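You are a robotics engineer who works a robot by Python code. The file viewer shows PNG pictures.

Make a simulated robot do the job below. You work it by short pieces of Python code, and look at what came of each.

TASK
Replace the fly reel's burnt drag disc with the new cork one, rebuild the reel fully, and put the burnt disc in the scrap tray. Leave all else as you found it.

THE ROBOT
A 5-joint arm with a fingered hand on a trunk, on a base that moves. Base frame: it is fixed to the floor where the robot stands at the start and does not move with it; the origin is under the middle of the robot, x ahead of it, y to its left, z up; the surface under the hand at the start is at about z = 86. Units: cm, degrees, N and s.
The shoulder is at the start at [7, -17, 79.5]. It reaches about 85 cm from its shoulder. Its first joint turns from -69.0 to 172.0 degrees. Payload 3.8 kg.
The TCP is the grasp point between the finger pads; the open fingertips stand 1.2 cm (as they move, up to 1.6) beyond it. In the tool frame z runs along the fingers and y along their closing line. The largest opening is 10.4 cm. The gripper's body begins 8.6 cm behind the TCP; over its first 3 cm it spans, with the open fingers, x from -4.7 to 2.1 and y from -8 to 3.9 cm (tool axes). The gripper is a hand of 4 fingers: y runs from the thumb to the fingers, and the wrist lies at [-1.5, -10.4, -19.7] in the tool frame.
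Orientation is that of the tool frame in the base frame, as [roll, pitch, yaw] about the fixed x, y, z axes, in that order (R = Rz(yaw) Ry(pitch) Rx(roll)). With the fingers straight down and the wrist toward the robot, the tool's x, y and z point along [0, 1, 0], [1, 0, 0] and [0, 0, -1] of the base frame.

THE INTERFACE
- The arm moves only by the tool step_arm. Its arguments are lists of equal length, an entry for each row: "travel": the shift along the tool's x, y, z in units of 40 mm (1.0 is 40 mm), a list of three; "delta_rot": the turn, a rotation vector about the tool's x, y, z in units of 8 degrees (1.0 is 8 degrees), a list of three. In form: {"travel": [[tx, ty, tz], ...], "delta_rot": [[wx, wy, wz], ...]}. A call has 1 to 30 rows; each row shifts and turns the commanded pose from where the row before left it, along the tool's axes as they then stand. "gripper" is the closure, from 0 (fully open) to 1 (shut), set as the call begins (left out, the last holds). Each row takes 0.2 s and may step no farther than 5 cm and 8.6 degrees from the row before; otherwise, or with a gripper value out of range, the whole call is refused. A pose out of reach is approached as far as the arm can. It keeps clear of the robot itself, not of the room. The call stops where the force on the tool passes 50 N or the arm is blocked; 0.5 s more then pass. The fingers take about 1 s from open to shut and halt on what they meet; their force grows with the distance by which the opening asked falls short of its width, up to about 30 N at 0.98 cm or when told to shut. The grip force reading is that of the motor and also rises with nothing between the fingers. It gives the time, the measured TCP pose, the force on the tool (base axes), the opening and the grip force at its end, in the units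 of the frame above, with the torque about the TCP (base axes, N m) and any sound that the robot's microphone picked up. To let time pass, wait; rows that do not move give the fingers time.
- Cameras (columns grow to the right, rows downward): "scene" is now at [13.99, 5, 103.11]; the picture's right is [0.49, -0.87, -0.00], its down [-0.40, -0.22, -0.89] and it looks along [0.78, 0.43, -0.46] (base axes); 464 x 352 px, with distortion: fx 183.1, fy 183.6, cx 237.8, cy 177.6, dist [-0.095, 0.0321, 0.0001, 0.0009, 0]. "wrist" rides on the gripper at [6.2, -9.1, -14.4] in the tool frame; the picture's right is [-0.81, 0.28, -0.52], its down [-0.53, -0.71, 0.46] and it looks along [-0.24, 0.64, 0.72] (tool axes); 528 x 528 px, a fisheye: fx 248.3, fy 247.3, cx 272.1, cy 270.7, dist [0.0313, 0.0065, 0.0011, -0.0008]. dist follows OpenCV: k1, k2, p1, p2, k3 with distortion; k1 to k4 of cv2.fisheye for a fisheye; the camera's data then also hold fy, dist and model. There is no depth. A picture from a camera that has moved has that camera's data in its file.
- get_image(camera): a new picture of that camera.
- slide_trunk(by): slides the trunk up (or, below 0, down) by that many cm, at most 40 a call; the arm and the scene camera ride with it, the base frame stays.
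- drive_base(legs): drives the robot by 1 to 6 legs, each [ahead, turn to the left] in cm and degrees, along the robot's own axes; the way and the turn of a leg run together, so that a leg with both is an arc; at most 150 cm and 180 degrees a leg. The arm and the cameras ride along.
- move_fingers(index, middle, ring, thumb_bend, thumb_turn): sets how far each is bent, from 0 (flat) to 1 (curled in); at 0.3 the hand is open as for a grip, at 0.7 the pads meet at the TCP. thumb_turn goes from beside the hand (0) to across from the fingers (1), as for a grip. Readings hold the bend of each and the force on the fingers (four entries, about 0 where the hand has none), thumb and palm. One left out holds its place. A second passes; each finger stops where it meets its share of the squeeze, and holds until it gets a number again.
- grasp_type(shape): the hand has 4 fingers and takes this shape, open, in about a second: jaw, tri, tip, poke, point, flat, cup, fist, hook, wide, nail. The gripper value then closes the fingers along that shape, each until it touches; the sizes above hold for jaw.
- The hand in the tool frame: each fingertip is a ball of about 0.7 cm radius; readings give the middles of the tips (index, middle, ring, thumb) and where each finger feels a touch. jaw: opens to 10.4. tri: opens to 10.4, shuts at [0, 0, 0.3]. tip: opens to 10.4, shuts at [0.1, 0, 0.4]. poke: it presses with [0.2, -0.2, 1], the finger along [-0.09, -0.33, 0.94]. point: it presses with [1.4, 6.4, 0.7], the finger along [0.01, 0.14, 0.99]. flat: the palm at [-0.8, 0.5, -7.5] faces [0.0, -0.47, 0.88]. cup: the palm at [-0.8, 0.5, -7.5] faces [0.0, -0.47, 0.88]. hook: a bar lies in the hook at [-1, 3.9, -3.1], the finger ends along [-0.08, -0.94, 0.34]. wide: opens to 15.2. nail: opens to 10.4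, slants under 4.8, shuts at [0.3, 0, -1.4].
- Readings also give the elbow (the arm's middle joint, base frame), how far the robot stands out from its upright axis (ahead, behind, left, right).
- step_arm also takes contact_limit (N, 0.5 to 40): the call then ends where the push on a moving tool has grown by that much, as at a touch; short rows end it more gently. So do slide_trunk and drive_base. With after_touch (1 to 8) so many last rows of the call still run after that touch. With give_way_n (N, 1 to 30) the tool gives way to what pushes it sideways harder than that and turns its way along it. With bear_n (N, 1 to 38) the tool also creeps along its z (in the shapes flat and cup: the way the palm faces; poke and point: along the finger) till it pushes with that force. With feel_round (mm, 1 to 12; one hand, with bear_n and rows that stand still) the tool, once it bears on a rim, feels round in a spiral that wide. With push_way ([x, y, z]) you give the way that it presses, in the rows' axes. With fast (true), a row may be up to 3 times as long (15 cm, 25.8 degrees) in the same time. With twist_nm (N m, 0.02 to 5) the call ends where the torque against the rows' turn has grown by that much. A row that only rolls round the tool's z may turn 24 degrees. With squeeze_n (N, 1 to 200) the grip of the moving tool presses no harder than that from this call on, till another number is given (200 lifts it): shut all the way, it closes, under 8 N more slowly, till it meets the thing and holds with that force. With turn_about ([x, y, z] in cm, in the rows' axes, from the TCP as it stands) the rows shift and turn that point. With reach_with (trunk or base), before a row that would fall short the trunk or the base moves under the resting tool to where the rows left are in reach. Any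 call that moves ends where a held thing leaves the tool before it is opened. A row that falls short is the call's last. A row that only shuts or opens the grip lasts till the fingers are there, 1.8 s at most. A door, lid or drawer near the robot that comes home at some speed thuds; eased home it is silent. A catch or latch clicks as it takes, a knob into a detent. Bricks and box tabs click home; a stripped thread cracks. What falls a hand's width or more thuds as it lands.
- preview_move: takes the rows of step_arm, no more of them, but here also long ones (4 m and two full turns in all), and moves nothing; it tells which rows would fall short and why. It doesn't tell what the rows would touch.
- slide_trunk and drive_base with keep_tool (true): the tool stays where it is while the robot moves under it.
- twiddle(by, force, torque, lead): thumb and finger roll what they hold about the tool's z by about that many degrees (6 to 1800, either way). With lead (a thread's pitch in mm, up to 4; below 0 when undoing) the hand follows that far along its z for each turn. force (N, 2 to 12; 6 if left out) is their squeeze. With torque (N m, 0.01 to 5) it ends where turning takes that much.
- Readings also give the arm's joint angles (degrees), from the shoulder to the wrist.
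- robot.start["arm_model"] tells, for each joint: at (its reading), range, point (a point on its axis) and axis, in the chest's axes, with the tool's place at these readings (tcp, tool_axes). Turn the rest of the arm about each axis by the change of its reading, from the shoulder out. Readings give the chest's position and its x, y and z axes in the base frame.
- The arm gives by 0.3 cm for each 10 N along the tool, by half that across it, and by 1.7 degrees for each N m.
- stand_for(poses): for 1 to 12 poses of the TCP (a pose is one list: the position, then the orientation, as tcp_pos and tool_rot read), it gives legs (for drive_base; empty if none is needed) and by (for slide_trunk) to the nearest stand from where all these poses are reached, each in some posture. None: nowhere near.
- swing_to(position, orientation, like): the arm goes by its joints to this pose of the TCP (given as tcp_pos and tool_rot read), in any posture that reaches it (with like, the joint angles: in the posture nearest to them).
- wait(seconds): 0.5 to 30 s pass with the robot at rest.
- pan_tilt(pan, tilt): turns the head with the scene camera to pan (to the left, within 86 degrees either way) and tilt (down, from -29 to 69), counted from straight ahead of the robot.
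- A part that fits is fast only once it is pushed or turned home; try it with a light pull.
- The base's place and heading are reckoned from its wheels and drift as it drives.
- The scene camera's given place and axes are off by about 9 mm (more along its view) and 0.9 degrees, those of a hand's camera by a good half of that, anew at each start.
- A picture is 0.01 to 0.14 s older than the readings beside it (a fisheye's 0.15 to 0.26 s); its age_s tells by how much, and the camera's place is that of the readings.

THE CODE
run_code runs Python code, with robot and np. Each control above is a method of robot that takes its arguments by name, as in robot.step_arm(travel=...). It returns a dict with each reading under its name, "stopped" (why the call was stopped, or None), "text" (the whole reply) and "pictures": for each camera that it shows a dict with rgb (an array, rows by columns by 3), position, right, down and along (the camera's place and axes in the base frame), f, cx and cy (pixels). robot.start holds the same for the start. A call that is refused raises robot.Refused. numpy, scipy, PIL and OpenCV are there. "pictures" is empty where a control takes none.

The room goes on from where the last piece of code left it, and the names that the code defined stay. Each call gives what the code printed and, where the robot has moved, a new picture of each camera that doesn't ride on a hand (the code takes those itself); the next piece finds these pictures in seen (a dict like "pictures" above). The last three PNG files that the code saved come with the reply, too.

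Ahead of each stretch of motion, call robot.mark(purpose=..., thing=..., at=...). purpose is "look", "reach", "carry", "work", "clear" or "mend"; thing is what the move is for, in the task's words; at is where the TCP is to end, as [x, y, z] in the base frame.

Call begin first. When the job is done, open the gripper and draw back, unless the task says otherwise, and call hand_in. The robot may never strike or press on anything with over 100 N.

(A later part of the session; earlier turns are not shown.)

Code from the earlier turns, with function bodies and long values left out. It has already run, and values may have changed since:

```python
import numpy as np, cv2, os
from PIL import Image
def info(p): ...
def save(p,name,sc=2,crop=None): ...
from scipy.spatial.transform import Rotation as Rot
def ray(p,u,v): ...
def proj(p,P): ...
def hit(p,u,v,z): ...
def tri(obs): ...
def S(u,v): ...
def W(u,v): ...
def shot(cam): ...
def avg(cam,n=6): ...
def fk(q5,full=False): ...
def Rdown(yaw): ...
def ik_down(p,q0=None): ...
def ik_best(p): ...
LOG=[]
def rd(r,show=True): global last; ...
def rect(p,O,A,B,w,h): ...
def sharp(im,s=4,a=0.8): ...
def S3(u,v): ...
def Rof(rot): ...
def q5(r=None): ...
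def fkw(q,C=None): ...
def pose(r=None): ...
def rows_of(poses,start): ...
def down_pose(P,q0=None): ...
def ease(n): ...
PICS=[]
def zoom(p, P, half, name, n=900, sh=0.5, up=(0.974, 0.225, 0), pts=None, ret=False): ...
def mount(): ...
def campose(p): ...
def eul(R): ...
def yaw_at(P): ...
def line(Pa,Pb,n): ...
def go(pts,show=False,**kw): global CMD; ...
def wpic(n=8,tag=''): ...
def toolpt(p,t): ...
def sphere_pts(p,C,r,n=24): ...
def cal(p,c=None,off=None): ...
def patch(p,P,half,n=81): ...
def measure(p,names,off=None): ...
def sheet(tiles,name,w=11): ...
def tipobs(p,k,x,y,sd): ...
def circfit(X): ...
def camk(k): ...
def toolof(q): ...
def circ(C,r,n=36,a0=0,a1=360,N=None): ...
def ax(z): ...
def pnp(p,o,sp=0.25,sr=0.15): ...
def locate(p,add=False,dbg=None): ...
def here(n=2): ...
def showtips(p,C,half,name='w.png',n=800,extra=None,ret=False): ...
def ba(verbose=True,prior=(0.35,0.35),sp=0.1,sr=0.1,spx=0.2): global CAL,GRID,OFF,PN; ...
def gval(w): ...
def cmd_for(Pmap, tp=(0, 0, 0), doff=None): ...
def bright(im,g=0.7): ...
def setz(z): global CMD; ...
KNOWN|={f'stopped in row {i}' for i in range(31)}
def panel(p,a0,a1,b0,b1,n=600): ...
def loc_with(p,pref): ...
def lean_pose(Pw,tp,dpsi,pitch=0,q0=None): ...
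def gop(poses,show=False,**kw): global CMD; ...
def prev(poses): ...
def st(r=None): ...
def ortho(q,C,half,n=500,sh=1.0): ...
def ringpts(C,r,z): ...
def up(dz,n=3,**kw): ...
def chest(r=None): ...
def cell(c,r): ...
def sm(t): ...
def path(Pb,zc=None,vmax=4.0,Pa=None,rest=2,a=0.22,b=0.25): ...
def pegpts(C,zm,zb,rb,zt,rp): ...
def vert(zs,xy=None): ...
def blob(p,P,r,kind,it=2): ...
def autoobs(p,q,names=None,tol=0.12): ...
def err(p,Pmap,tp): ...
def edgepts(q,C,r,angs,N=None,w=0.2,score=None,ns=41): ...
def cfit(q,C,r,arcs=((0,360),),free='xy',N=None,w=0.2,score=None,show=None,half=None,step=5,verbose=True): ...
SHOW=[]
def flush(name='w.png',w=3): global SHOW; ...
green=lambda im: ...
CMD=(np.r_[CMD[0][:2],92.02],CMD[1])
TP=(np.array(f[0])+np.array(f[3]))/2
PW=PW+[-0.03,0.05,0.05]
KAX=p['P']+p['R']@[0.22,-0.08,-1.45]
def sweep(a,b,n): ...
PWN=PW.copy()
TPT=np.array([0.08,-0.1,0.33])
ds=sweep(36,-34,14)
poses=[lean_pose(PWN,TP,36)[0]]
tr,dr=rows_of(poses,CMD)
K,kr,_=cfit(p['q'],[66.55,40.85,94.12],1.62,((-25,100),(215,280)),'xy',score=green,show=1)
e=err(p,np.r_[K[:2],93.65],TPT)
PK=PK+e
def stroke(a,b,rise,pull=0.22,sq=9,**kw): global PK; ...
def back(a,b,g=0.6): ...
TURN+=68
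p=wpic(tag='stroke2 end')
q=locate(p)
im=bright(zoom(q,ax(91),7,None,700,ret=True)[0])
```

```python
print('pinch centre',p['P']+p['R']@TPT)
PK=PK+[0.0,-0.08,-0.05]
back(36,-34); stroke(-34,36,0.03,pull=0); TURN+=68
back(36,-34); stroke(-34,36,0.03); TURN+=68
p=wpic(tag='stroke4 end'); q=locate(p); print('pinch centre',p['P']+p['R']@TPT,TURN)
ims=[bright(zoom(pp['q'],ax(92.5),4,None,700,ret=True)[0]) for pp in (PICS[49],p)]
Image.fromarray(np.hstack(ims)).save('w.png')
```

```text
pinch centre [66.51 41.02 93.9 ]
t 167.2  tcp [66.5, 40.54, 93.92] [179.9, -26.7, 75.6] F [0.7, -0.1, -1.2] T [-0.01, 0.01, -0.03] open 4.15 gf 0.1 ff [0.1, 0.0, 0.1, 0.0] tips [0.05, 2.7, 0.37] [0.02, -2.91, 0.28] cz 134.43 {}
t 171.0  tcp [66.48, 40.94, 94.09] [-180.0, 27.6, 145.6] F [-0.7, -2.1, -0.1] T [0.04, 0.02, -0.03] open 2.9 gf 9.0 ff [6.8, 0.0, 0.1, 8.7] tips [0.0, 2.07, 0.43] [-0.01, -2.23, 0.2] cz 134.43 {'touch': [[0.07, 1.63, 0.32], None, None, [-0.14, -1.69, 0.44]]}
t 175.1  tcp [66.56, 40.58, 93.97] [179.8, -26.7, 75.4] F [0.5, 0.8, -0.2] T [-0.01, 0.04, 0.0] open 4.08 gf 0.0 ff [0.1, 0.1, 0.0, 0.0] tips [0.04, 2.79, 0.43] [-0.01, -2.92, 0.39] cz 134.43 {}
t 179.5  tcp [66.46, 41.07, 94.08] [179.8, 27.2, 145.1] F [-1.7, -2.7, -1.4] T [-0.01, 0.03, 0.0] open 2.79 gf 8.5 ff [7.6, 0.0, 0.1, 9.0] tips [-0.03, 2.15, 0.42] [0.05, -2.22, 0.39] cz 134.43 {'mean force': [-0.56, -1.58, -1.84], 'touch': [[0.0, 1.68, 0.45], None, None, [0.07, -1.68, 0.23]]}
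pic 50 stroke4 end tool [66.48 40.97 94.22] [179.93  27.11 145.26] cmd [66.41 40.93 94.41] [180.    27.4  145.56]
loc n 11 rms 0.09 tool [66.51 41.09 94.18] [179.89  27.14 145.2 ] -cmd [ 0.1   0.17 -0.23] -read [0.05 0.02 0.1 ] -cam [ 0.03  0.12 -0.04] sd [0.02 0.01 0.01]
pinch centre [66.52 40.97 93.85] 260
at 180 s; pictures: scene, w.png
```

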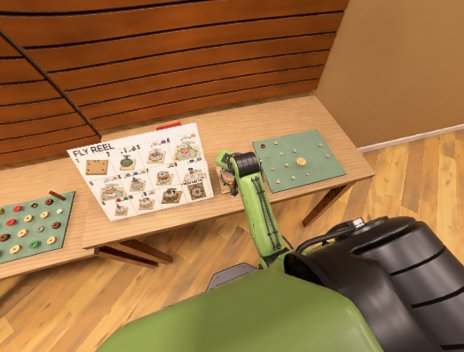

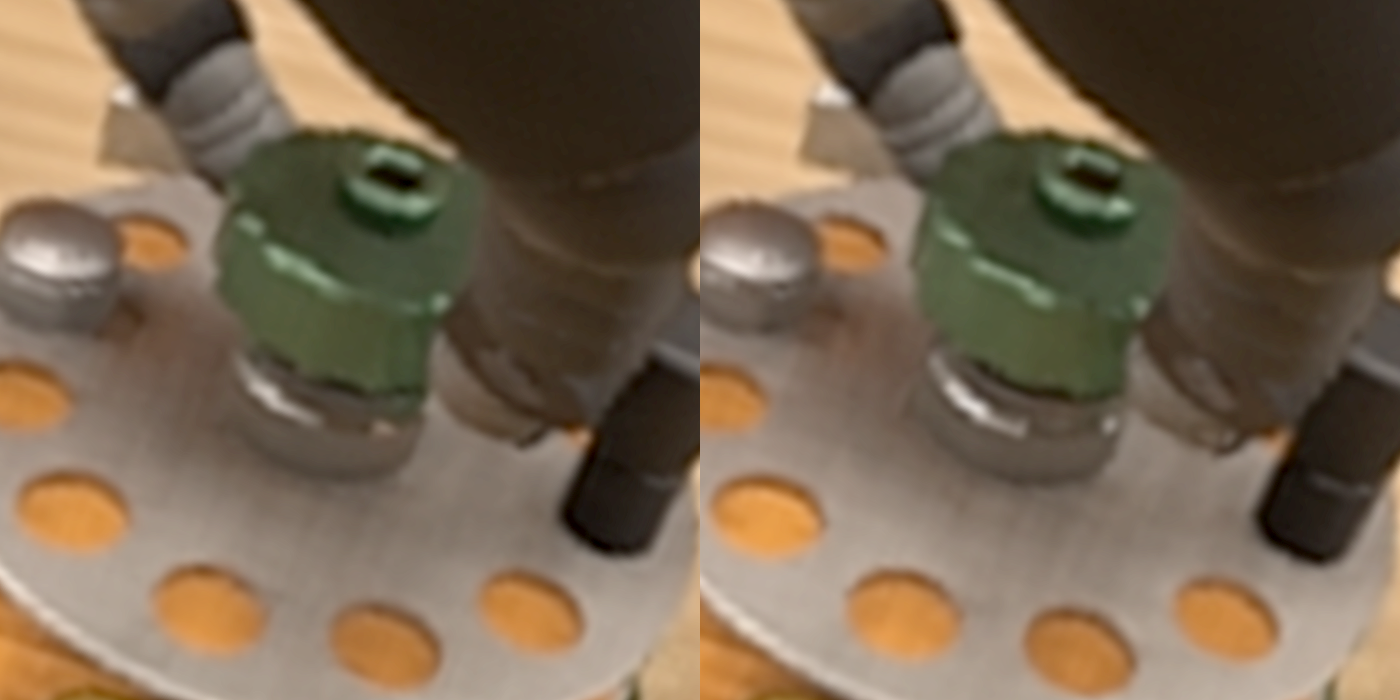

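```python
def st(r=None):
    r=r or last
    ex={k:v for k,v in r.items() if k not in KNOWN}
    print('t',r['time'],'STOP '+r['stopped'] if r['stopped'] else '','tcp',r['tcp_pos'],r['tool_rot'],'F',r['contact_force'],'T',r['torque'],'open',r['opening'],'ff',[r['finger forces'][i] for i in (0,1,2,4)],'tips',r['fingertips'][0],r['fingertips'][3],'cz',r['chest position'][2],ex)
PK=PK+[-0.02,-0.06,0]
free=False
for i in range(3):
    back(36,-34); r=stroke(-34,36,0.02,pull=0.22 if i==2 else 0); TURN+=68
    if 'heard' in r or r['stopped']: break
p=wpic(tag='stroke7 end'); q=locate(p); print('pinch centre',p['P']+p['R']@TPT,TURN)
ims=[bright(zoom(pp['q'],ax(92.5),4,None,700,ret=True)[0]) for pp in (PICS[49],p)]
Image.fromarray(np.hstack(ims)).save('w.png')
```

```text
t 182.8  tcp [66.49, 40.47, 94.21] [180.0, -26.6, 75.4] F [-0.2, -0.9, 0.6] T [-0.02, 0.04, 0.02] open 4.12 ff [0.0, 0.1, 0.0, 0.1] tips [0.0, 2.75, 0.45] [0.04, -3.02, 0.26] cz 134.43 {}
t 186.6  tcp [66.58, 40.92, 94.16] [179.8, 27.4, 145.5] F [2.0, -4.6, 0.8] T [0.02, 0.0, -0.07] open 2.99 ff [8.0, 0.0, 0.1, 8.6] tips [0.02, 2.03, 0.41] [-0.27, -2.31, 0.22] cz 134.47 {'touch': [[0.09, 1.58, 0.32], None, None, [-0.06, -1.94, 0.22]]}
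t 190.7  tcp [66.41, 40.49, 94.14] [-180.0, -26.7, 75.4] F [0.6, -0.9, 0.6] T [0.0, -0.01, 0.01] open 4.11 ff [0.1, 0.0, 0.1, 0.1] tips [0.03, 2.8, 0.38] [0.01, -2.85, 0.29] cz 134.54 {}
t 194.7  tcp [66.49, 40.81, 94.14] [179.9, 27.6, 145.4] F [2.7, 0.4, 1.2] T [0.05, -0.06, -0.01] open 2.83 ff [8.9, 0.1, 0.0, 7.8] tips [0.03, 1.99, 0.41] [0.06, -2.32, 0.21] cz 134.54 {'touch': [[0.03, 1.59, 0.4], None, None, [-0.04, -1.65, 0.27]]}
t 198.8  tcp [66.5, 40.44, 94.0] [180.0, -26.7, 75.5] F [0.3, 0.1, 0.2] T [0.01, 0.02, -0.01] open 4.2 ff [0.0, 0.1, 0.0, 0.1] tips [-0.02, 2.78, 0.44] [0.01, -2.86, 0.21] cz 134.54 {}
t 203.1  tcp [66.38, 41.08, 94.32] [179.9, 27.3, 145.5] F [-0.2, 0.1, -3.4] T [0.0, 0.04, -0.01] open 2.85 ff [7.5, 0.0, 0.1, 8.0] tips [0.06, 2.02, 0.36] [0.03, -2.17, 0.27] cz 134.54 {'mean force': [-0.28, -0.22, -3.31], 'touch': [[-0.11, 1.56, 0.34], None, None, [0.05, -1.71, 0.41]]}
pic 51 stroke7 end tool [66.46 41.15 94.45] [179.89  27.48 145.53] cmd [66.39 40.87 94.47] [180.    27.38 145.46]
loc n 11 rms 0.11 tool [66.46 41.11 94.34] [179.98  27.4  145.58] -cmd [ 0.07  0.24 -0.13] -read [0.08 0.03 0.02] -cam [ 0.   -0.04 -0.11] sd [0.02 0.01 0.01]
pinch centre [66.47 40.98 94.01] 464
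at 203 s; pictures: scene, w.png
```

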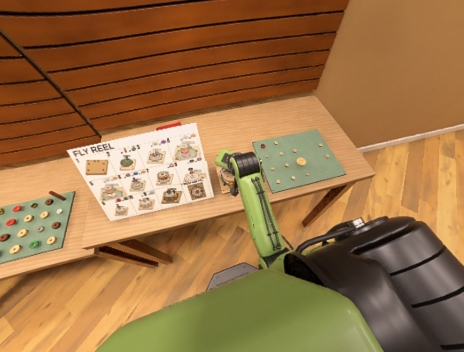

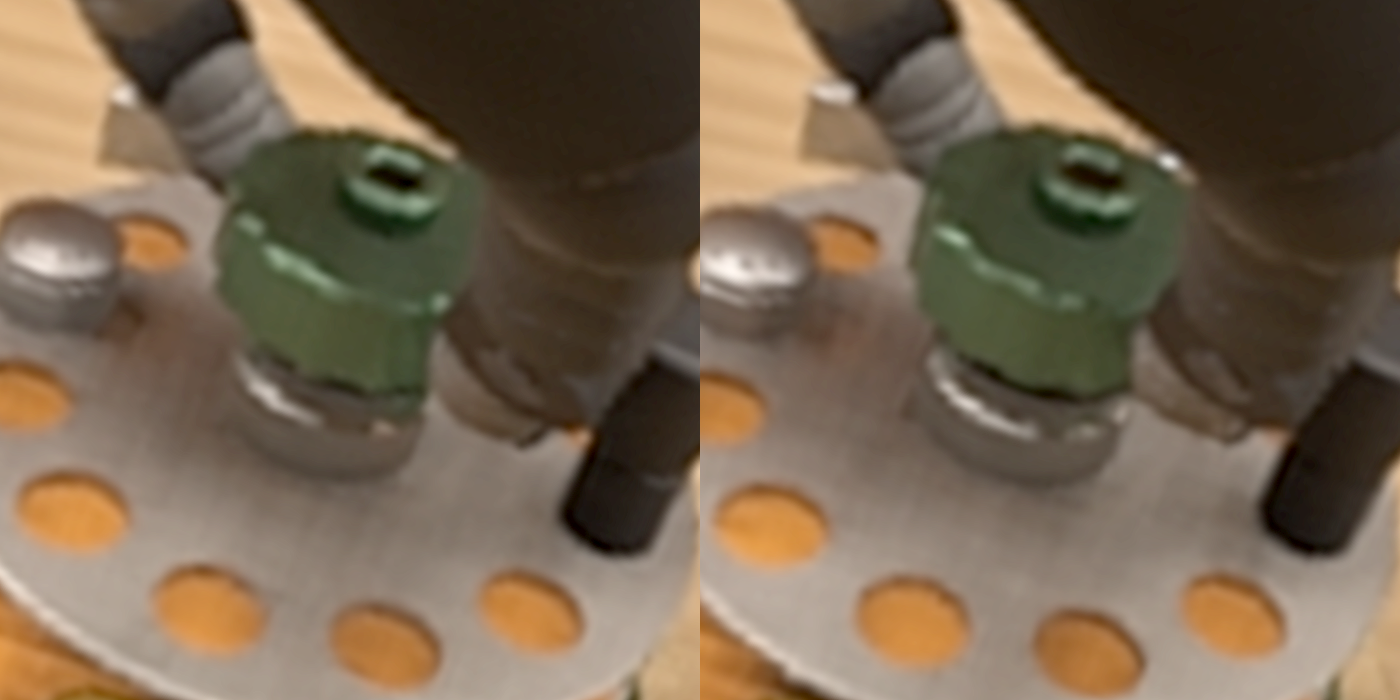

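```python
def unscrew(n):
    global TURN
    for i in range(n):
        back(36,-34); r=stroke(-34,36,0.019,pull=0.2 if i%3==2 else 0); TURN+=68
        if 'heard' in r or r['stopped']: return
        if i%3==2 and r['mean force'][2]>-0.9: return
unscrew(6)
p=wpic(tag='strokes'); q=locate(p); print('pinch centre',p['P']+p['R']@TPT,TURN)
ims=[bright(zoom(pp['q'],ax(92.5),4,None,700,ret=True)[0]) for pp in (PICS[49],p)]
Image.fromarray(np.hstack(ims)).save('w.png')
```

```text
t 206.4  tcp [66.55, 40.61, 93.92] [179.9, -26.8, 75.6] F [-0.1, -0.1, -0.4] T [-0.02, 0.01, 0.03] open 4.03 ff [0.1, 0.0, 0.1, 0.0] tips [0.0, 2.78, 0.46] [0.06, -2.77, 0.28] cz 134.54 {}
t 210.3  tcp [66.5, 40.97, 94.1] [179.8, 27.6, 145.5] F [-0.6, -1.6, 0.5] T [-0.02, -0.01, -0.02] open 3.16 ff [2.9, 0.1, 0.1, 4.1] tips [0.05, 2.11, 0.41] [0.07, -2.41, 0.27] cz 134.54 {'touch': [[0.14, 1.59, 0.3], None, None, [0.01, -1.86, 0.45]]}
t 214.4  tcp [66.44, 40.58, 94.16] [-180.0, -26.9, 75.3] F [-0.4, 1.1, 0.0] T [-0.03, 0.01, 0.0] open 4.17 ff [0.0, 0.0, 0.0, 0.1] tips [0.0, 2.8, 0.35] [-0.01, -2.93, 0.33] cz 134.54 {}
t 218.2  tcp [66.28, 40.96, 94.07] [179.9, 27.5, 145.6] F [-0.6, -2.1, 0.3] T [0.02, 0.01, -0.04] open 2.39 ff [7.8, 0.0, 0.0, 9.1] tips [0.0, 2.08, 0.37] [0.03, -2.15, 0.36] cz 134.54 {'touch': [[-0.1, 1.61, 0.44], None, None, [0.06, -1.65, 0.29]]}
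t 222.4  tcp [66.41, 40.69, 94.11] [180.0, -26.9, 75.5] F [-1.2, 0.1, 0.3] T [-0.03, -0.01, 0.01] open 4.11 ff [0.0, 0.0, 0.0, 0.1] tips [0.03, 2.83, 0.42] [-0.13, -2.9, 0.29] cz 134.54 {}
t 227.1  tcp [66.37, 41.04, 94.15] [179.9, 27.2, 145.3] F [1.2, -0.6, -2.5] T [0.01, 0.0, -0.02] open 2.98 ff [5.4, 0.0, 0.0, 5.5] tips [0.01, 2.06, 0.39] [0.09, -2.27, 0.27] cz 134.45 {'mean force': [0.44, -0.05, -2.41], 'touch': [[0.09, 1.68, 0.32], None, None, [-0.1, -1.73, 0.43]]}
t 230.6  tcp [66.52, 40.7, 94.06] [179.6, -27.0, 75.8] F [0.0, 0.1, 0.2] T [0.0, 0.02, 0.04] open 4.15 ff [0.0, 0.0, 0.0, 0.0] tips [-0.02, 2.69, 0.37] [-0.03, -2.93, 0.34] cz 134.45 {}
t 234.6  tcp [66.29, 40.99, 94.18] [179.7, 27.4, 145.5] F [0.1, -1.7, -0.4] T [0.03, 0.03, -0.03] open 2.98 ff [6.3, 0.0, 0.0, 8.5] tips [0.06, 1.98, 0.39] [0.06, -2.29, 0.25] cz 134.45 {'touch': [[0.07, 1.51, 0.45], None, None, [0.07, -1.74, 0.2]]}
t 238.8  tcp [66.35, 40.61, 94.19] [179.9, -27.0, 75.3] F [-0.1, -0.2, 0.8] T [0.0, 0.02, 0.01] open 4.24 ff [0.0, 0.0, 0.1, 0.1] tips [-0.05, 2.76, 0.25] [-0.06, -2.79, 0.3] cz 134.45 {}
t 242.5  tcp [66.35, 40.88, 94.22] [179.7, 27.3, 145.4] F [-0.8, -3.4, 0.4] T [0.01, 0.0, -0.04] open 2.92 ff [5.8, 0.0, 0.0, 8.6] tips [0.18, 2.05, 0.34] [0.07, -2.19, 0.3] cz 134.48 {'touch': [[0.15, 1.61, 0.34], None, None, [-0.07, -1.79, 0.27]]}
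t 246.7  tcp [66.43, 40.7, 94.2] [-180.0, -27.0, 75.6] F [-0.2, 0.8, -0.3] T [0.03, -0.03, 0.01] open 4.17 ff [0.0, 0.0, 0.0, 0.0] tips [0.1, 2.69, 0.32] [0.04, -2.88, 0.28] cz 134.37 {}
t 251.0  tcp [66.33, 41.09, 94.3] [179.9, 27.3, 145.6] F [-1.0, -1.5, -2.5] T [-0.03, 0.05, -0.02] open 2.88 ff [7.1, 0.0, 0.0, 8.5] tips [0.07, 2.08, 0.4] [-0.08, -2.26, 0.27] cz 134.37 {'mean force': [-0.4, -1.37, -1.86], 'touch': [[0.16, 1.62, 0.27], None, None, [-0.14, -1.7, 0.3]]}
pic 52 strokes tool [66.27 41.1  94.41] [179.86  27.32 145.54] cmd [66.39 40.87 94.56] [-180.     27.35  145.46]
loc n 11 rms 0.09 tool [66.35 41.19 94.36] [179.87  27.31 145.58] -cmd [-0.03  0.32 -0.2 ] -read [0.02 0.1  0.06] -cam [ 0.09  0.08 -0.06] sd [0.02 0.01 0.01]
pinch centre [66.36 41.06 94.03] 872
at 251 s; pictures: scene, w.png
```

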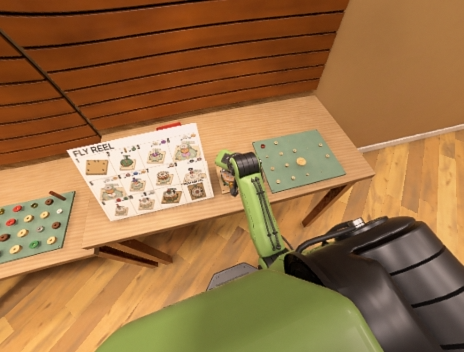

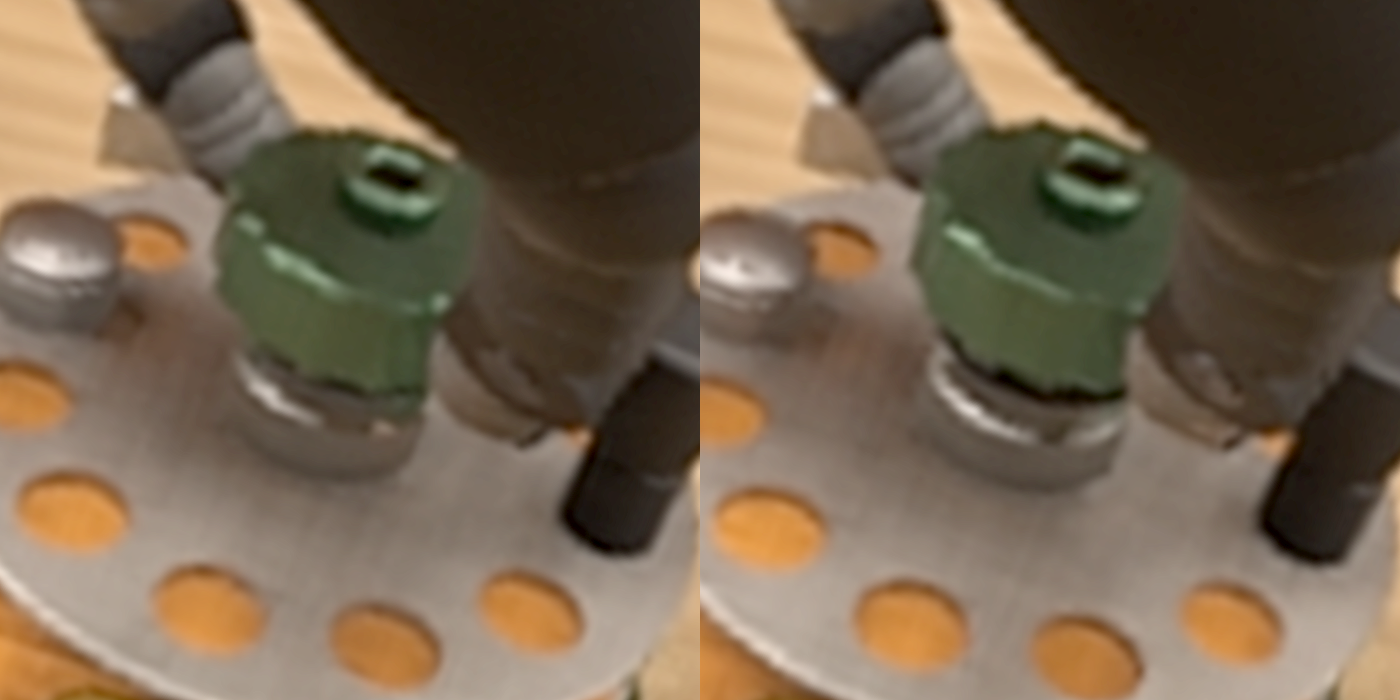

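```python
PK=PK+[0.05,-0.14,0.03]
unscrew(6)
p=wpic(tag='strokes'); q=locate(p); print('pinch centre',p['P']+p['R']@TPT,TURN)
ims=[bright(zoom(pp['q'],ax(92.5),4,None,700,ret=True)[0]) for pp in (PICS[49],p)]
Image.fromarray(np.hstack(ims)).save('w.png')
```

```text
t 254.8  tcp [66.42, 40.55, 94.32] [179.9, -26.8, 75.5] F [0.1, 0.9, 0.0] T [-0.01, -0.02, 0.03] open 4.12 ff [0.1, 0.0, 0.0, 0.0] tips [0.02, 2.78, 0.4] [0.11, -2.89, 0.29] cz 134.37 {}
t 258.5  tcp [66.28, 40.95, 94.25] [179.6, 27.1, 145.1] F [0.0, -2.3, 0.6] T [0.01, 0.05, -0.06] open 2.94 ff [6.8, 0.1, 0.0, 8.5] tips [-0.01, 2.16, 0.41] [-0.01, -2.17, 0.29] cz 134.53 {'touch': [[-0.08, 1.64, 0.41], None, None, [0.04, -1.56, 0.32]]}
t 262.5  tcp [66.37, 40.57, 94.3] [-180.0, -27.2, 75.2] F [-0.4, -1.2, -0.1] T [-0.03, 0.01, 0.02] open 4.15 ff [0.0, 0.1, 0.0, 0.1] tips [-0.05, 2.76, 0.37] [-0.05, -2.91, 0.29] cz 134.34 {}
t 266.4  tcp [66.33, 40.96, 94.4] [179.7, 27.1, 145.1] F [-0.2, -1.4, 0.8] T [-0.04, 0.0, 0.01] open 2.95 ff [4.9, 0.1, 0.0, 5.7] tips [0.09, 2.16, 0.39] [-0.02, -2.2, 0.37] cz 134.34 {'touch': [[-0.06, 1.56, 0.3], None, None, [-0.03, -1.8, 0.32]]}
t 270.3  tcp [66.3, 40.71, 94.39] [179.9, -27.2, 75.3] F [0.2, 0.3, 0.0] T [0.0, -0.01, 0.0] open 4.23 ff [0.0, 0.0, 0.1, 0.1] tips [-0.02, 2.76, 0.42] [0.04, -2.75, 0.31] cz 134.34 {}
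t 274.4  tcp [66.3, 41.12, 94.35] [179.7, 27.0, 145.2] F [0.6, -2.0, -2.6] T [-0.02, 0.03, -0.05] open 3.09 ff [7.1, 0.1, 0.1, 8.1] tips [0.08, 2.12, 0.4] [0.03, -2.39, 0.17] cz 134.41 {'mean force': [0.72, -2.03, -1.82], 'touch': [[0.05, 1.62, 0.27], None, None, [-0.03, -1.77, 0.27]]}
t 277.7  tcp [66.24, 40.71, 94.27] [-179.8, -27.2, 75.1] F [0.0, -0.4, 0.1] T [0.06, -0.03, 0.02] open 4.18 ff [0.0, 0.0, 0.0, 0.0] tips [-0.01, 2.83, 0.41] [-0.03, -2.83, 0.26] cz 134.42 {}
t 282.5  tcp [66.33, 40.96, 94.29] [179.5, 27.1, 145.2] F [0.4, -1.5, -1.0] T [0.0, 0.01, -0.01] open 3.0 ff [2.9, 0.0, 0.1, 3.2] tips [0.02, 2.14, 0.43] [0.04, -2.26, 0.28] cz 134.42 {'touch': [[0.17, 1.63, 0.32], None, None, [-0.08, -1.72, 0.21]]}
t 287.0  tcp [66.42, 40.64, 94.21] [-179.7, -26.9, 75.2] F [-0.2, -0.3, -0.4] T [0.0, -0.01, 0.0] open 4.09 ff [0.1, 0.0, 0.0, 0.1] tips [-0.03, 2.7, 0.38] [0.05, -2.89, 0.31] cz 134.42 {}
t 290.7  tcp [66.27, 41.22, 94.47] [179.5, 27.4, 145.2] F [-0.5, -1.7, 0.4] T [0.03, -0.02, -0.04] open 3.25 ff [2.0, 0.0, 0.0, 4.1] tips [0.19, 2.1, 0.4] [0.14, -2.37, 0.41] cz 134.42 {'touch': [[0.09, 1.56, 0.34], None, None, [-0.05, -1.67, 0.28]]}
t 294.7  tcp [66.19, 40.78, 94.35] [-179.7, -27.0, 75.2] F [0.7, -0.3, -1.1] T [0.01, 0.0, -0.02] open 4.11 ff [0.0, 0.0, 0.0, 0.0] tips [0.07, 2.73, 0.43] [-0.08, -2.83, 0.36] cz 134.47 {}
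t 299.1  tcp [66.24, 41.16, 94.41] [179.6, 27.0, 145.3] F [-0.1, -0.9, -2.0] T [0.04, 0.0, -0.01] open 2.89 ff [6.9, 0.0, 0.0, 7.8] tips [0.04, 2.14, 0.44] [0.15, -2.13, 0.22] cz 134.33 {'mean force': [0.12, -1.38, -2.17], 'touch': [[0.02, 1.71, 0.38], None, None, [0.1, -1.61, 0.37]]}
pic 53 strokes tool [66.29 41.22 94.49] [179.61  26.99 145.12] cmd [66.44 40.73 94.71] [180.    27.27 145.15]
loc n 11 rms 0.10 tool [66.23 41.22 94.47] [179.61  27.   145.16] -cmd [-0.21  0.5  -0.24] -read [-0.01  0.06  0.06] -cam [-0.05  0.   -0.02] sd [0.02 0.01 0.01]
pinch centre [66.24 41.1  94.14] 1280
at 299 s; pictures: scene, w.png
```

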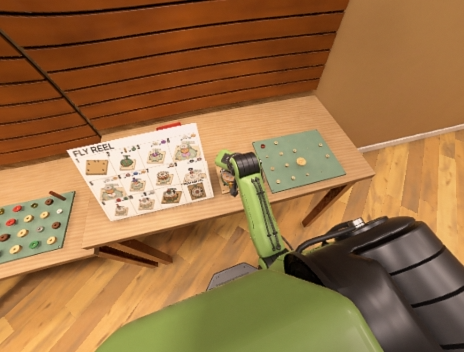

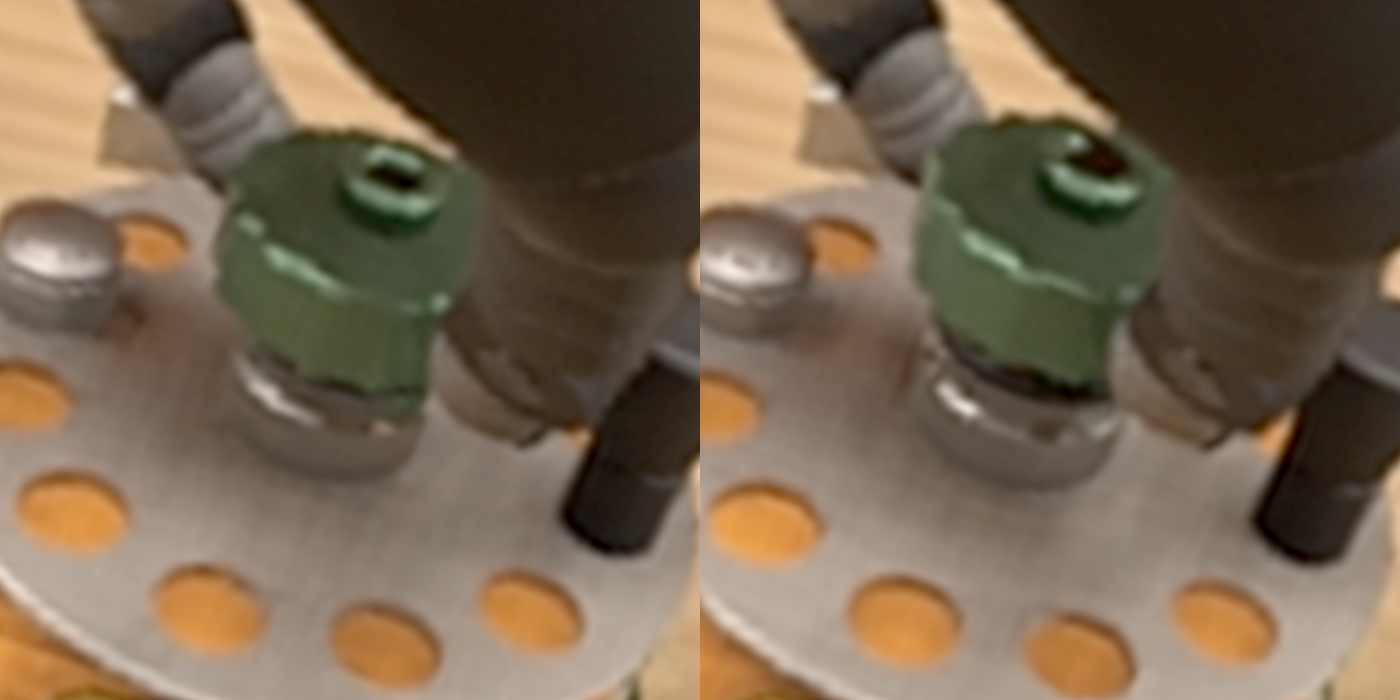

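```python
def sync(p,rot=True):
    """take the located pose as the commanded one"""
    global CMD
    P,R=pose(p['r']); R2=campose(p)[1]
    Rm=Rot.from_matrix([R,R2,p['R']]).mean().as_matrix()
    CMD=(p['P'].copy(),Rm if rot else CMD[1])
PK=PK+[0.15,-0.3,0]
ds=sweep(36,-34,13)
r=gop([lean_pose(PK+[-0.15,0.3,0.05],TPT,36)[0]]+[lean_pose(PK,TPT,d)[0] for d in ds]+[lean_pose(PK,TPT,-34)[0]]*2,gripper=0.6); st()
p=wpic(tag='resync'); q=locate(p)
K,kr,_=cfit(p['q'],[66.4,40.9,94.45],1.62,((-25,100),(215,280)),'xy',score=green,show=1)
im=showtips(p,ax(92.5),6,None,n=500,extra=circ(K,1.62),ret=True)[0]; SHOW.append(bright(im))
SHOW.append(bright(zoom(PICS[48]['q'],[66.44,40.88,94.12],2.9,None,500,ret=True)[0])); flush()
```

```text
t 302.5  tcp [66.36, 40.62, 94.37] [-179.7, -27.1, 74.8] F [0.5, 0.1, -0.1] T [-0.01, 0.0, -0.02] open 4.06 ff [0.1, 0.0, 0.0, 0.0] tips [-0.01, 2.71, 0.37] [0.07, -2.79, 0.26] cz 134.34 {'mean force': [0.18, -0.01, 0.19]}
pic 54 resync tool [66.31 40.46 94.24] [-179.75  -27.1    74.77] cmd [66.64 40.06 94.43] [-180.    -26.92   74.47]
loc n 4 rms 0.06 tool [66.31 40.54 94.24] [-179.91  -27.12   74.97] -cmd [-0.32  0.48 -0.19] -read [-0.05 -0.08 -0.13] -cam [0.   0.07 0.  ] sd [0.05 0.03 0.02]
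circle [66.46 40.95 94.45] r 1.620 tilt [0. 0.] inl 34/38 rms 0.023
tips [array([68.97, 39.99, 93.9 ]), array([63.67, 41.43, 94.05])] mid [66.32 40.71 93.98]
at 303 s; pictures: scene, w.png
```

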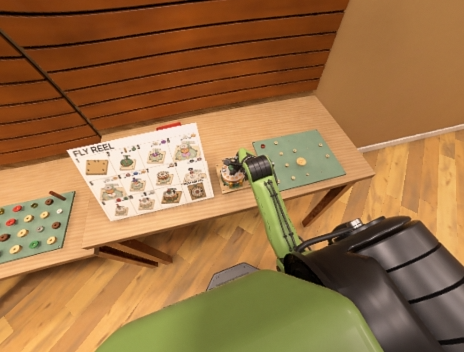

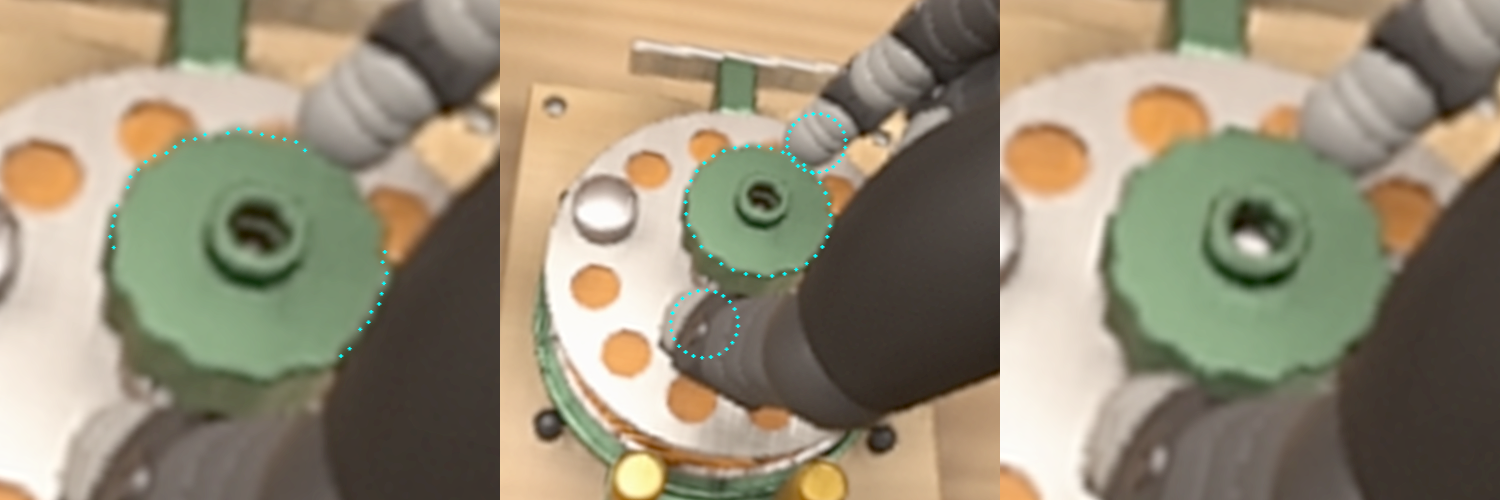

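```python
import inspect
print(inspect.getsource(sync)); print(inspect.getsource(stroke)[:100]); st(); print(p is PICS[54], len(PICS)); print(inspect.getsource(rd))
showtips(p,(66.46,40.95,94.3),4,'w.png',800,extra=circ(np.array([66.46,40.95,94.45]),1.62))
```

```text
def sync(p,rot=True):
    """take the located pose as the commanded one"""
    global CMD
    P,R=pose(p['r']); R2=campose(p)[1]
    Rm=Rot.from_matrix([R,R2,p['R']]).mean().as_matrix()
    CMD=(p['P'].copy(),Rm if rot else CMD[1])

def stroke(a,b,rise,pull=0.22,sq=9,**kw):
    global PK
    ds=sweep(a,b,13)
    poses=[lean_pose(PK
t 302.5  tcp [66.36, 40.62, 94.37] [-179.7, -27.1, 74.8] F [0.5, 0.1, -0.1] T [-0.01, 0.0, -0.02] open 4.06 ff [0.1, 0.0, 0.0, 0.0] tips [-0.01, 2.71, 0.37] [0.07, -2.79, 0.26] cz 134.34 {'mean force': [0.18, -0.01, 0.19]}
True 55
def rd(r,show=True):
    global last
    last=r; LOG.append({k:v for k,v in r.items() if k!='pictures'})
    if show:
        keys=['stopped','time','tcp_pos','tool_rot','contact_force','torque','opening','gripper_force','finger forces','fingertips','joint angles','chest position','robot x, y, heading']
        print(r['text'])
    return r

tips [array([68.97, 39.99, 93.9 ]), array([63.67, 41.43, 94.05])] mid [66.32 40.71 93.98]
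at 303 s; pictures: w.png
```

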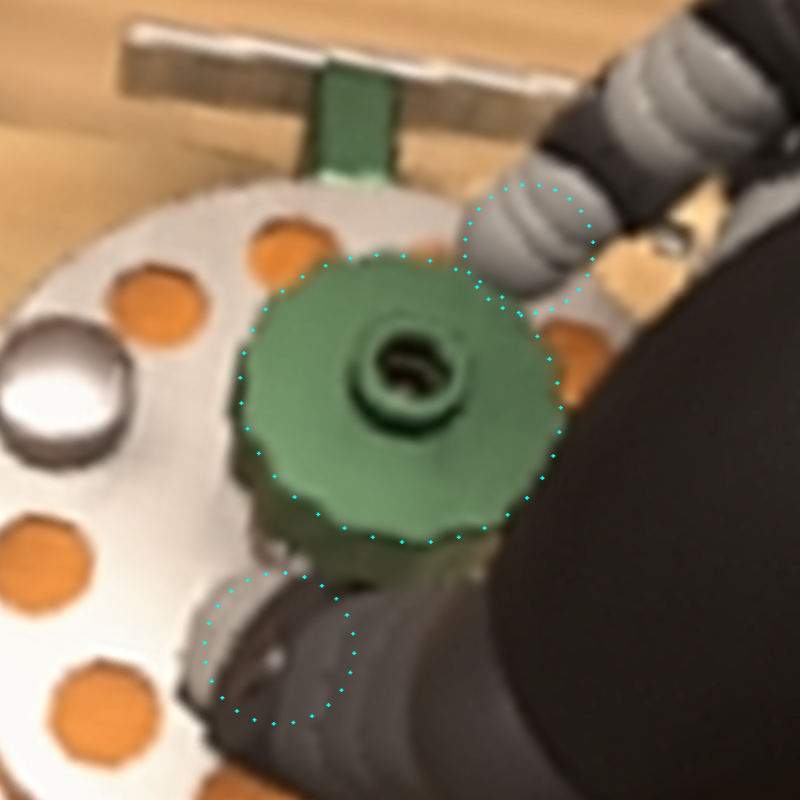

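```python
sync(p); DOFF=np.zeros(3)
PK=np.array([66.47,40.9,94.0])
robot.mark(purpose="work",thing="drag knob",at=list(PK))
r=gop([lean_pose(PK,TPT,-34)[0]]); st()
r=stroke(-34,36,0.019,pull=0.2); TURN+=68
print(r.get('mean force'))
```

```text
t 303.2  tcp [66.55, 40.57, 94.24] [-179.9, -26.7, 75.4] F [0.9, -0.2, -0.4] T [0.02, -0.04, -0.01] open 4.06 ff [0.0, 0.1, 0.0, 0.0] tips [-0.01, 2.71, 0.37] [0.07, -2.79, 0.26] cz 134.34 {}
t 307.5  tcp [66.58, 41.04, 94.48] [179.9, 27.6, 145.5] F [-0.1, -1.3, -1.3] T [0.02, 0.06, -0.02] open 2.93 ff [6.8, 0.1, 0.0, 8.6] tips [0.08, 1.96, 0.43] [0.0, -2.25, 0.31] cz 134.34 {'mean force': [-0.65, -1.87, -1.22], 'touch': [[0.12, 1.6, 0.45], None, None, [-0.05, -1.69, 0.36]]}
[-0.65, -1.87, -1.22]
at 308 s; pictures: scene
```

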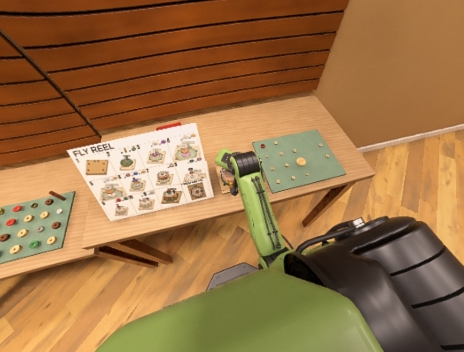

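```python
p=wpic(tag='knob end stroke'); q=locate(p)
showtips(p,(66.46,40.95,94.3),4,'w.png',800,extra=circ(np.array([66.46,40.95,94.5]),1.62))
for k in LOG[-14:]: print(k['time'],k.get('mean force'),k['contact_force'],k['tcp_pos'])
```

```text
pic 55 knob end stroke tool [66.56 41.16 94.55] [179.83  27.6  145.5 ] cmd [66.46 41.03 94.55] [180.    27.41 145.72]
loc n 11 rms 0.08 tool [66.6  41.08 94.48] [179.85  27.56 145.54] -cmd [ 0.14  0.05 -0.07] -read [0.02 0.04 0.  ] -cam [ 0.04 -0.08 -0.07] sd [0.02 0.01 0.01]
tips [array([67.82, 42.63, 94.07]), array([65.45, 39.14, 94.2 ])] mid [66.63 40.88 94.13]
258.5 None [0.0, -2.3, 0.6] [66.28, 40.95, 94.25]
262.5 None [-0.4, -1.2, -0.1] [66.37, 40.57, 94.3]
266.4 None [-0.2, -1.4, 0.8] [66.33, 40.96, 94.4]
270.3 None [0.2, 0.3, 0.0] [66.3, 40.71, 94.39]
274.4 [0.72, -2.03, -1.82] [0.6, -2.0, -2.6] [66.3, 41.12, 94.35]
277.7 None [0.0, -0.4, 0.1] [66.24, 40.71, 94.27]
282.5 None [0.4, -1.5, -1.0] [66.33, 40.96, 94.29]
287.0 None [-0.2, -0.3, -0.4] [66.42, 40.64, 94.21]
290.7 None [-0.5, -1.7, 0.4] [66.27, 41.22, 94.47]
294.7 None [0.7, -0.3, -1.1] [66.19, 40.78, 94.35]
299.1 [0.12, -1.38, -2.17] [-0.1, -0.9, -2.0] [66.24, 41.16, 94.41]
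302.5 [0.18, -0.01, 0.19] [0.5, 0.1, -0.1] [66.36, 40.62, 94.37]
303.2 None [0.9, -0.2, -0.4] [66.55, 40.57, 94.24]
307.5 [-0.65, -1.87, -1.22] [-0.1, -1.3, -1.3] [66.58, 41.04, 94.48]
at 308 s; pictures: w.png
```

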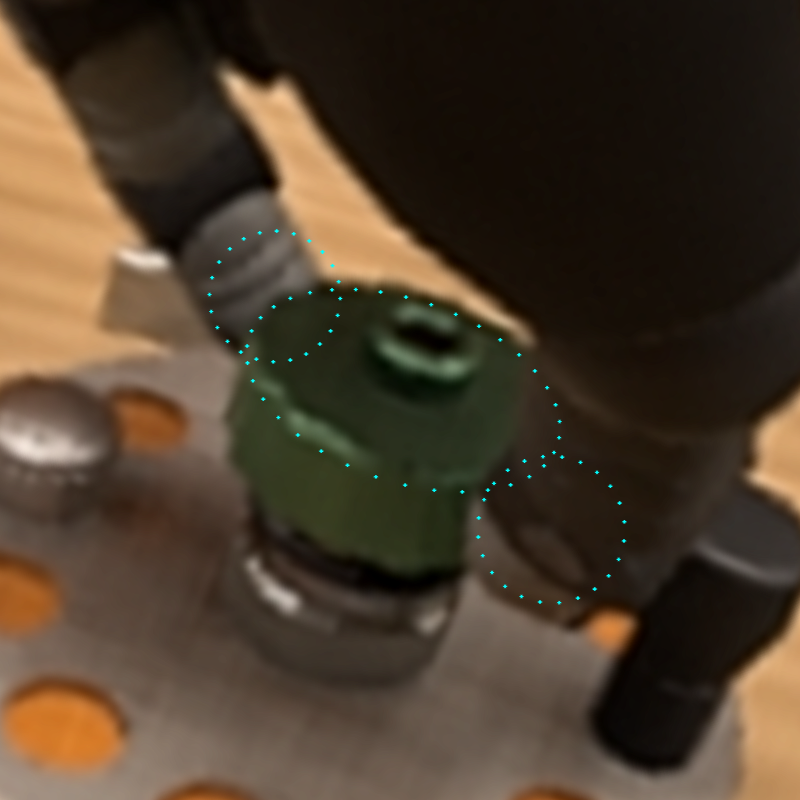

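```python
r=gop([(CMD[0]+[-0.08,-0.15,0.15],CMD[1])]*4); st()
p=wpic(tag='knob pull'); q=locate(p)
showtips(p,(66.46,40.95,94.3),4,'w.png',800,extra=circ(np.array([66.46,40.95,94.5]),1.62))
```

```text
t 308.4  tcp [66.53, 40.96, 94.56] [179.9, 27.6, 145.6] F [-0.7, -1.2, -2.9] T [0.02, 0.02, 0.01] open 2.98 ff [7.4, 0.0, 0.0, 7.4] tips [0.08, 1.96, 0.43] [0.08, -2.24, 0.23] cz 134.34 {'mean force': [-0.01, -0.18, -3.56], 'touch': [[0.1, 1.62, 0.41], None, None, [0.28, -1.77, 0.24]]}
pic 56 knob pull tool [66.57 40.95 94.64] [179.92  27.59 145.48] cmd [66.38 40.88 94.7 ] [180.    27.41 145.72]
loc n 11 rms 0.08 tool [66.54 41.   94.57] [179.97  27.56 145.54] -cmd [ 0.16  0.12 -0.13] -read [0.01 0.04 0.01] -cam [-0.03  0.04 -0.06] sd [0.02 0.01 0.01]
tips [array([67.76, 42.54, 94.16]), array([65.3 , 39.13, 94.33])] mid [66.53 40.83 94.24]
at 308 s; pictures: scene, w.png
```

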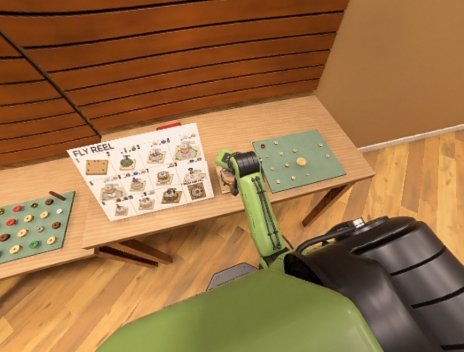

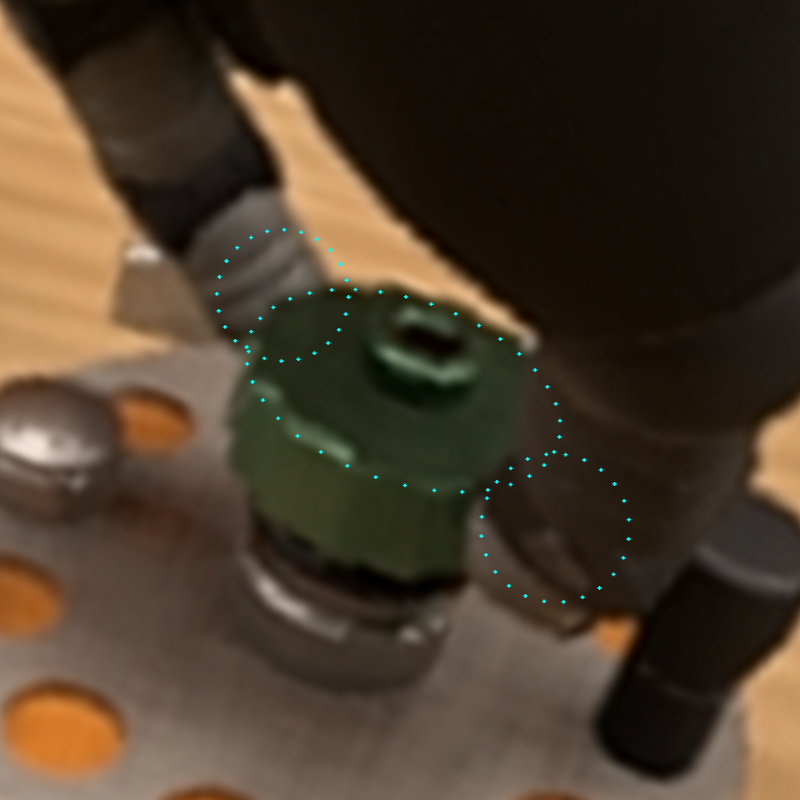

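```python
PK=PK+[-0.03,-0.1,0]
def unscrew(n,every=2):
    global TURN
    for i in range(n):
        t=(i%every==every-1)
        back(36,-34); r=stroke(-34,36,0.019,pull=0.25 if t else 0); TURN+=68
        if 'heard' in r or r['stopped']: return
        if t and r['mean force'][2]>-0.9: return
unscrew(6,3); print(TURN)
p=wpic(tag='knob'); q=locate(p)
showtips(p,(66.46,40.95,94.3),4,'w.png',800,extra=circ(np.array([66.46,40.95,94.6]),1.62))
```

```text
t 311.8  tcp [66.71, 40.5, 94.3] [179.9, -26.7, 75.4] F [0.3, 0.0, 0.4] T [-0.01, 0.0, 0.01] open 4.17 ff [0.1, 0.0, 0.1, 0.0] tips [0.02, 2.74, 0.33] [-0.06, -2.89, 0.29] cz 134.34 {}
t 315.6  tcp [66.65, 40.98, 94.27] [179.6, 27.5, 145.1] F [-0.4, -0.6, 0.1] T [0.01, -0.02, 0.0] open 2.74 ff [7.8, 0.1, 0.0, 8.8] tips [0.01, 1.94, 0.39] [0.02, -2.27, 0.33] cz 134.34 {'touch': [[0.11, 1.56, 0.28], None, None, [-0.08, -1.79, 0.34]]}
t 319.6  tcp [66.64, 40.59, 94.34] [179.9, -26.8, 75.6] F [-0.8, -0.2, 0.7] T [0.01, 0.0, 0.02] open 4.14 ff [0.0, 0.0, 0.0, 0.0] tips [0.01, 2.75, 0.38] [-0.01, -2.94, 0.31] cz 134.5 {}
t 323.4  tcp [66.65, 40.94, 94.4] [179.7, 27.5, 145.2] F [-1.1, -1.6, -0.6] T [0.02, 0.02, -0.02] open 2.69 ff [7.2, 0.0, 0.1, 9.4] tips [0.01, 2.06, 0.44] [-0.01, -2.31, 0.28] cz 134.5 {'touch': [[-0.06, 1.64, 0.37], None, None, [0.01, -1.67, 0.28]]}
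t 327.5  tcp [66.51, 40.62, 94.42] [179.9, -26.9, 75.3] F [0.0, -0.8, -0.9] T [0.04, 0.0, 0.01] open 4.16 ff [0.0, 0.1, 0.0, 0.1] tips [-0.02, 2.82, 0.37] [-0.02, -2.85, 0.29] cz 134.5 {}
t 331.9  tcp [66.64, 41.03, 94.63] [179.8, 27.3, 145.2] F [-0.2, 0.6, -3.7] T [0.03, 0.04, 0.03] open 2.89 ff [7.6, 0.0, 0.0, 7.6] tips [0.0, 2.06, 0.45] [0.17, -2.3, 0.28] cz 134.38 {'mean force': [0.14, 0.29, -3.51], 'touch': [[0.05, 1.6, 0.38], None, None, [0.06, -1.76, 0.23]]}
t 335.3  tcp [66.51, 40.49, 94.41] [180.0, -26.7, 75.4] F [0.5, 0.5, 0.3] T [-0.03, 0.02, 0.01] open 4.06 ff [0.1, 0.0, 0.0, 0.0] tips [0.01, 2.84, 0.49] [0.02, -2.87, 0.36] cz 134.38 {}
t 339.1  tcp [66.51, 40.96, 94.46] [179.7, 27.5, 145.3] F [-0.1, -1.6, 1.0] T [0.0, -0.05, -0.01] open 2.97 ff [7.3, 0.0, 0.0, 9.2] tips [0.12, 2.03, 0.36] [0.01, -2.3, 0.3] cz 134.48 {'touch': [[0.03, 1.59, 0.44], None, None, [-0.06, -1.64, 0.3]]}
t 343.3  tcp [66.54, 40.54, 94.34] [179.9, -26.7, 75.6] F [-0.1, -0.3, -0.4] T [0.01, -0.02, 0.0] open 4.13 ff [0.0, 0.0, 0.0, 0.1] tips [0.0, 2.69, 0.4] [-0.03, -2.82, 0.31] cz 134.42 {}
t 347.2  tcp [66.5, 41.01, 94.41] [179.8, 27.2, 145.2] F [1.0, -1.2, 1.0] T [0.01, 0.01, 0.01] open 2.35 ff [6.0, 0.0, 0.0, 7.1] tips [0.11, 1.65, 0.36] [-0.01, -1.96, 0.26] cz 134.42 {'touch': [[0.1, 1.6, 0.35], None, None, [0.05, -1.71, 0.37]]}
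t 351.2  tcp [66.4, 40.64, 94.31] [179.8, -26.8, 75.6] F [0.0, 0.4, -0.5] T [0.03, 0.02, -0.03] open 4.27 ff [0.1, 0.0, 0.1, 0.0] tips [0.04, 2.82, 0.38] [-0.03, -2.84, 0.35] cz 134.42 {}
t 355.8  tcp [66.46, 41.01, 94.73] [179.8, 27.3, 145.4] F [-1.5, -1.0, -0.7] T [-0.04, 0.02, 0.0] open 3.2 ff [2.8, 0.1, 0.0, 3.3] tips [0.01, 2.11, 0.34] [0.0, -2.12, 0.33] cz 134.42 {'mean force': [-0.9, -0.36, -0.33], 'touch': [[0.04, 1.56, 0.32], None, None, [0.09, -1.64, 0.29]]}
1756
pic 57 knob tool [66.62 41.03 94.71] [179.84  27.32 145.38] cmd [66.43 40.93 94.71] [-180.     27.36  145.55]
loc n 11 rms 0.08 tool [66.49 41.05 94.73] [179.86  27.32 145.29] -cmd [0.06 0.12 0.01] -read [ 0.03  0.04 -0.  ] -cam [-0.13  0.01  0.01] sd [0.02 0.01 0.01]
tips [array([67.81, 42.7 , 94.42]), array([65.41, 39.22, 94.43])] mid [66.61 40.96 94.43]
at 356 s; pictures: scene, w.png
```

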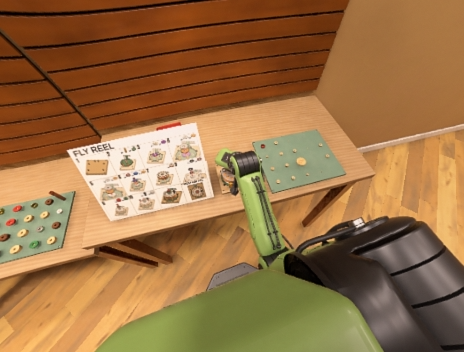

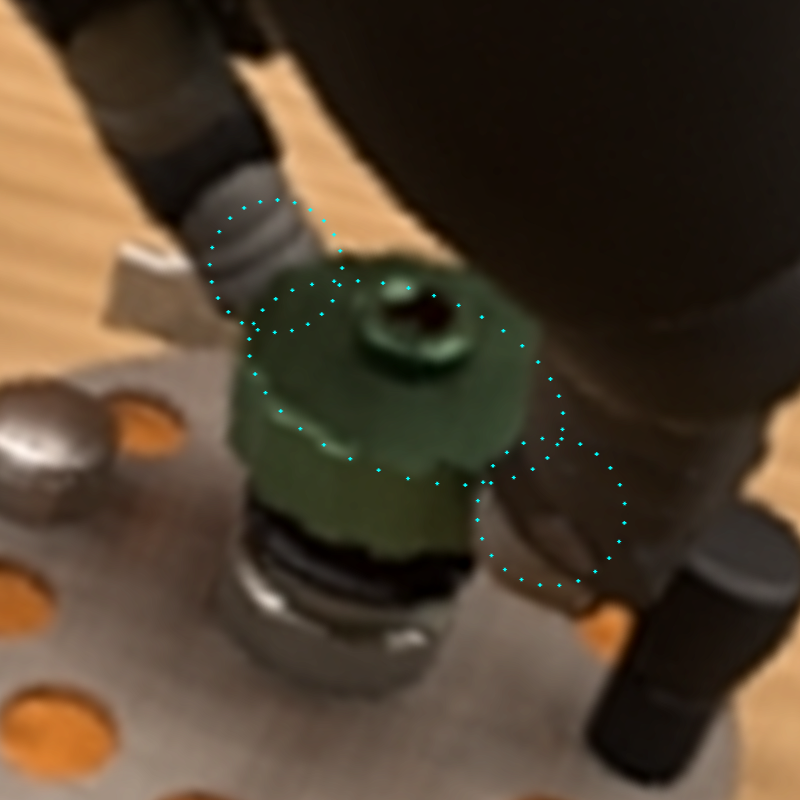

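```python
SHOW.clear()
for pp,zz in ((PICS[56],94.5),(PICS[57],94.75)):
    im,_=zoom(pp['q'],(66.46,40.95,94.0),3,None,700,ret=True)
    SHOW.append(bright(im))
flush()
```

```text
at 356 s; pictures: w.png
```

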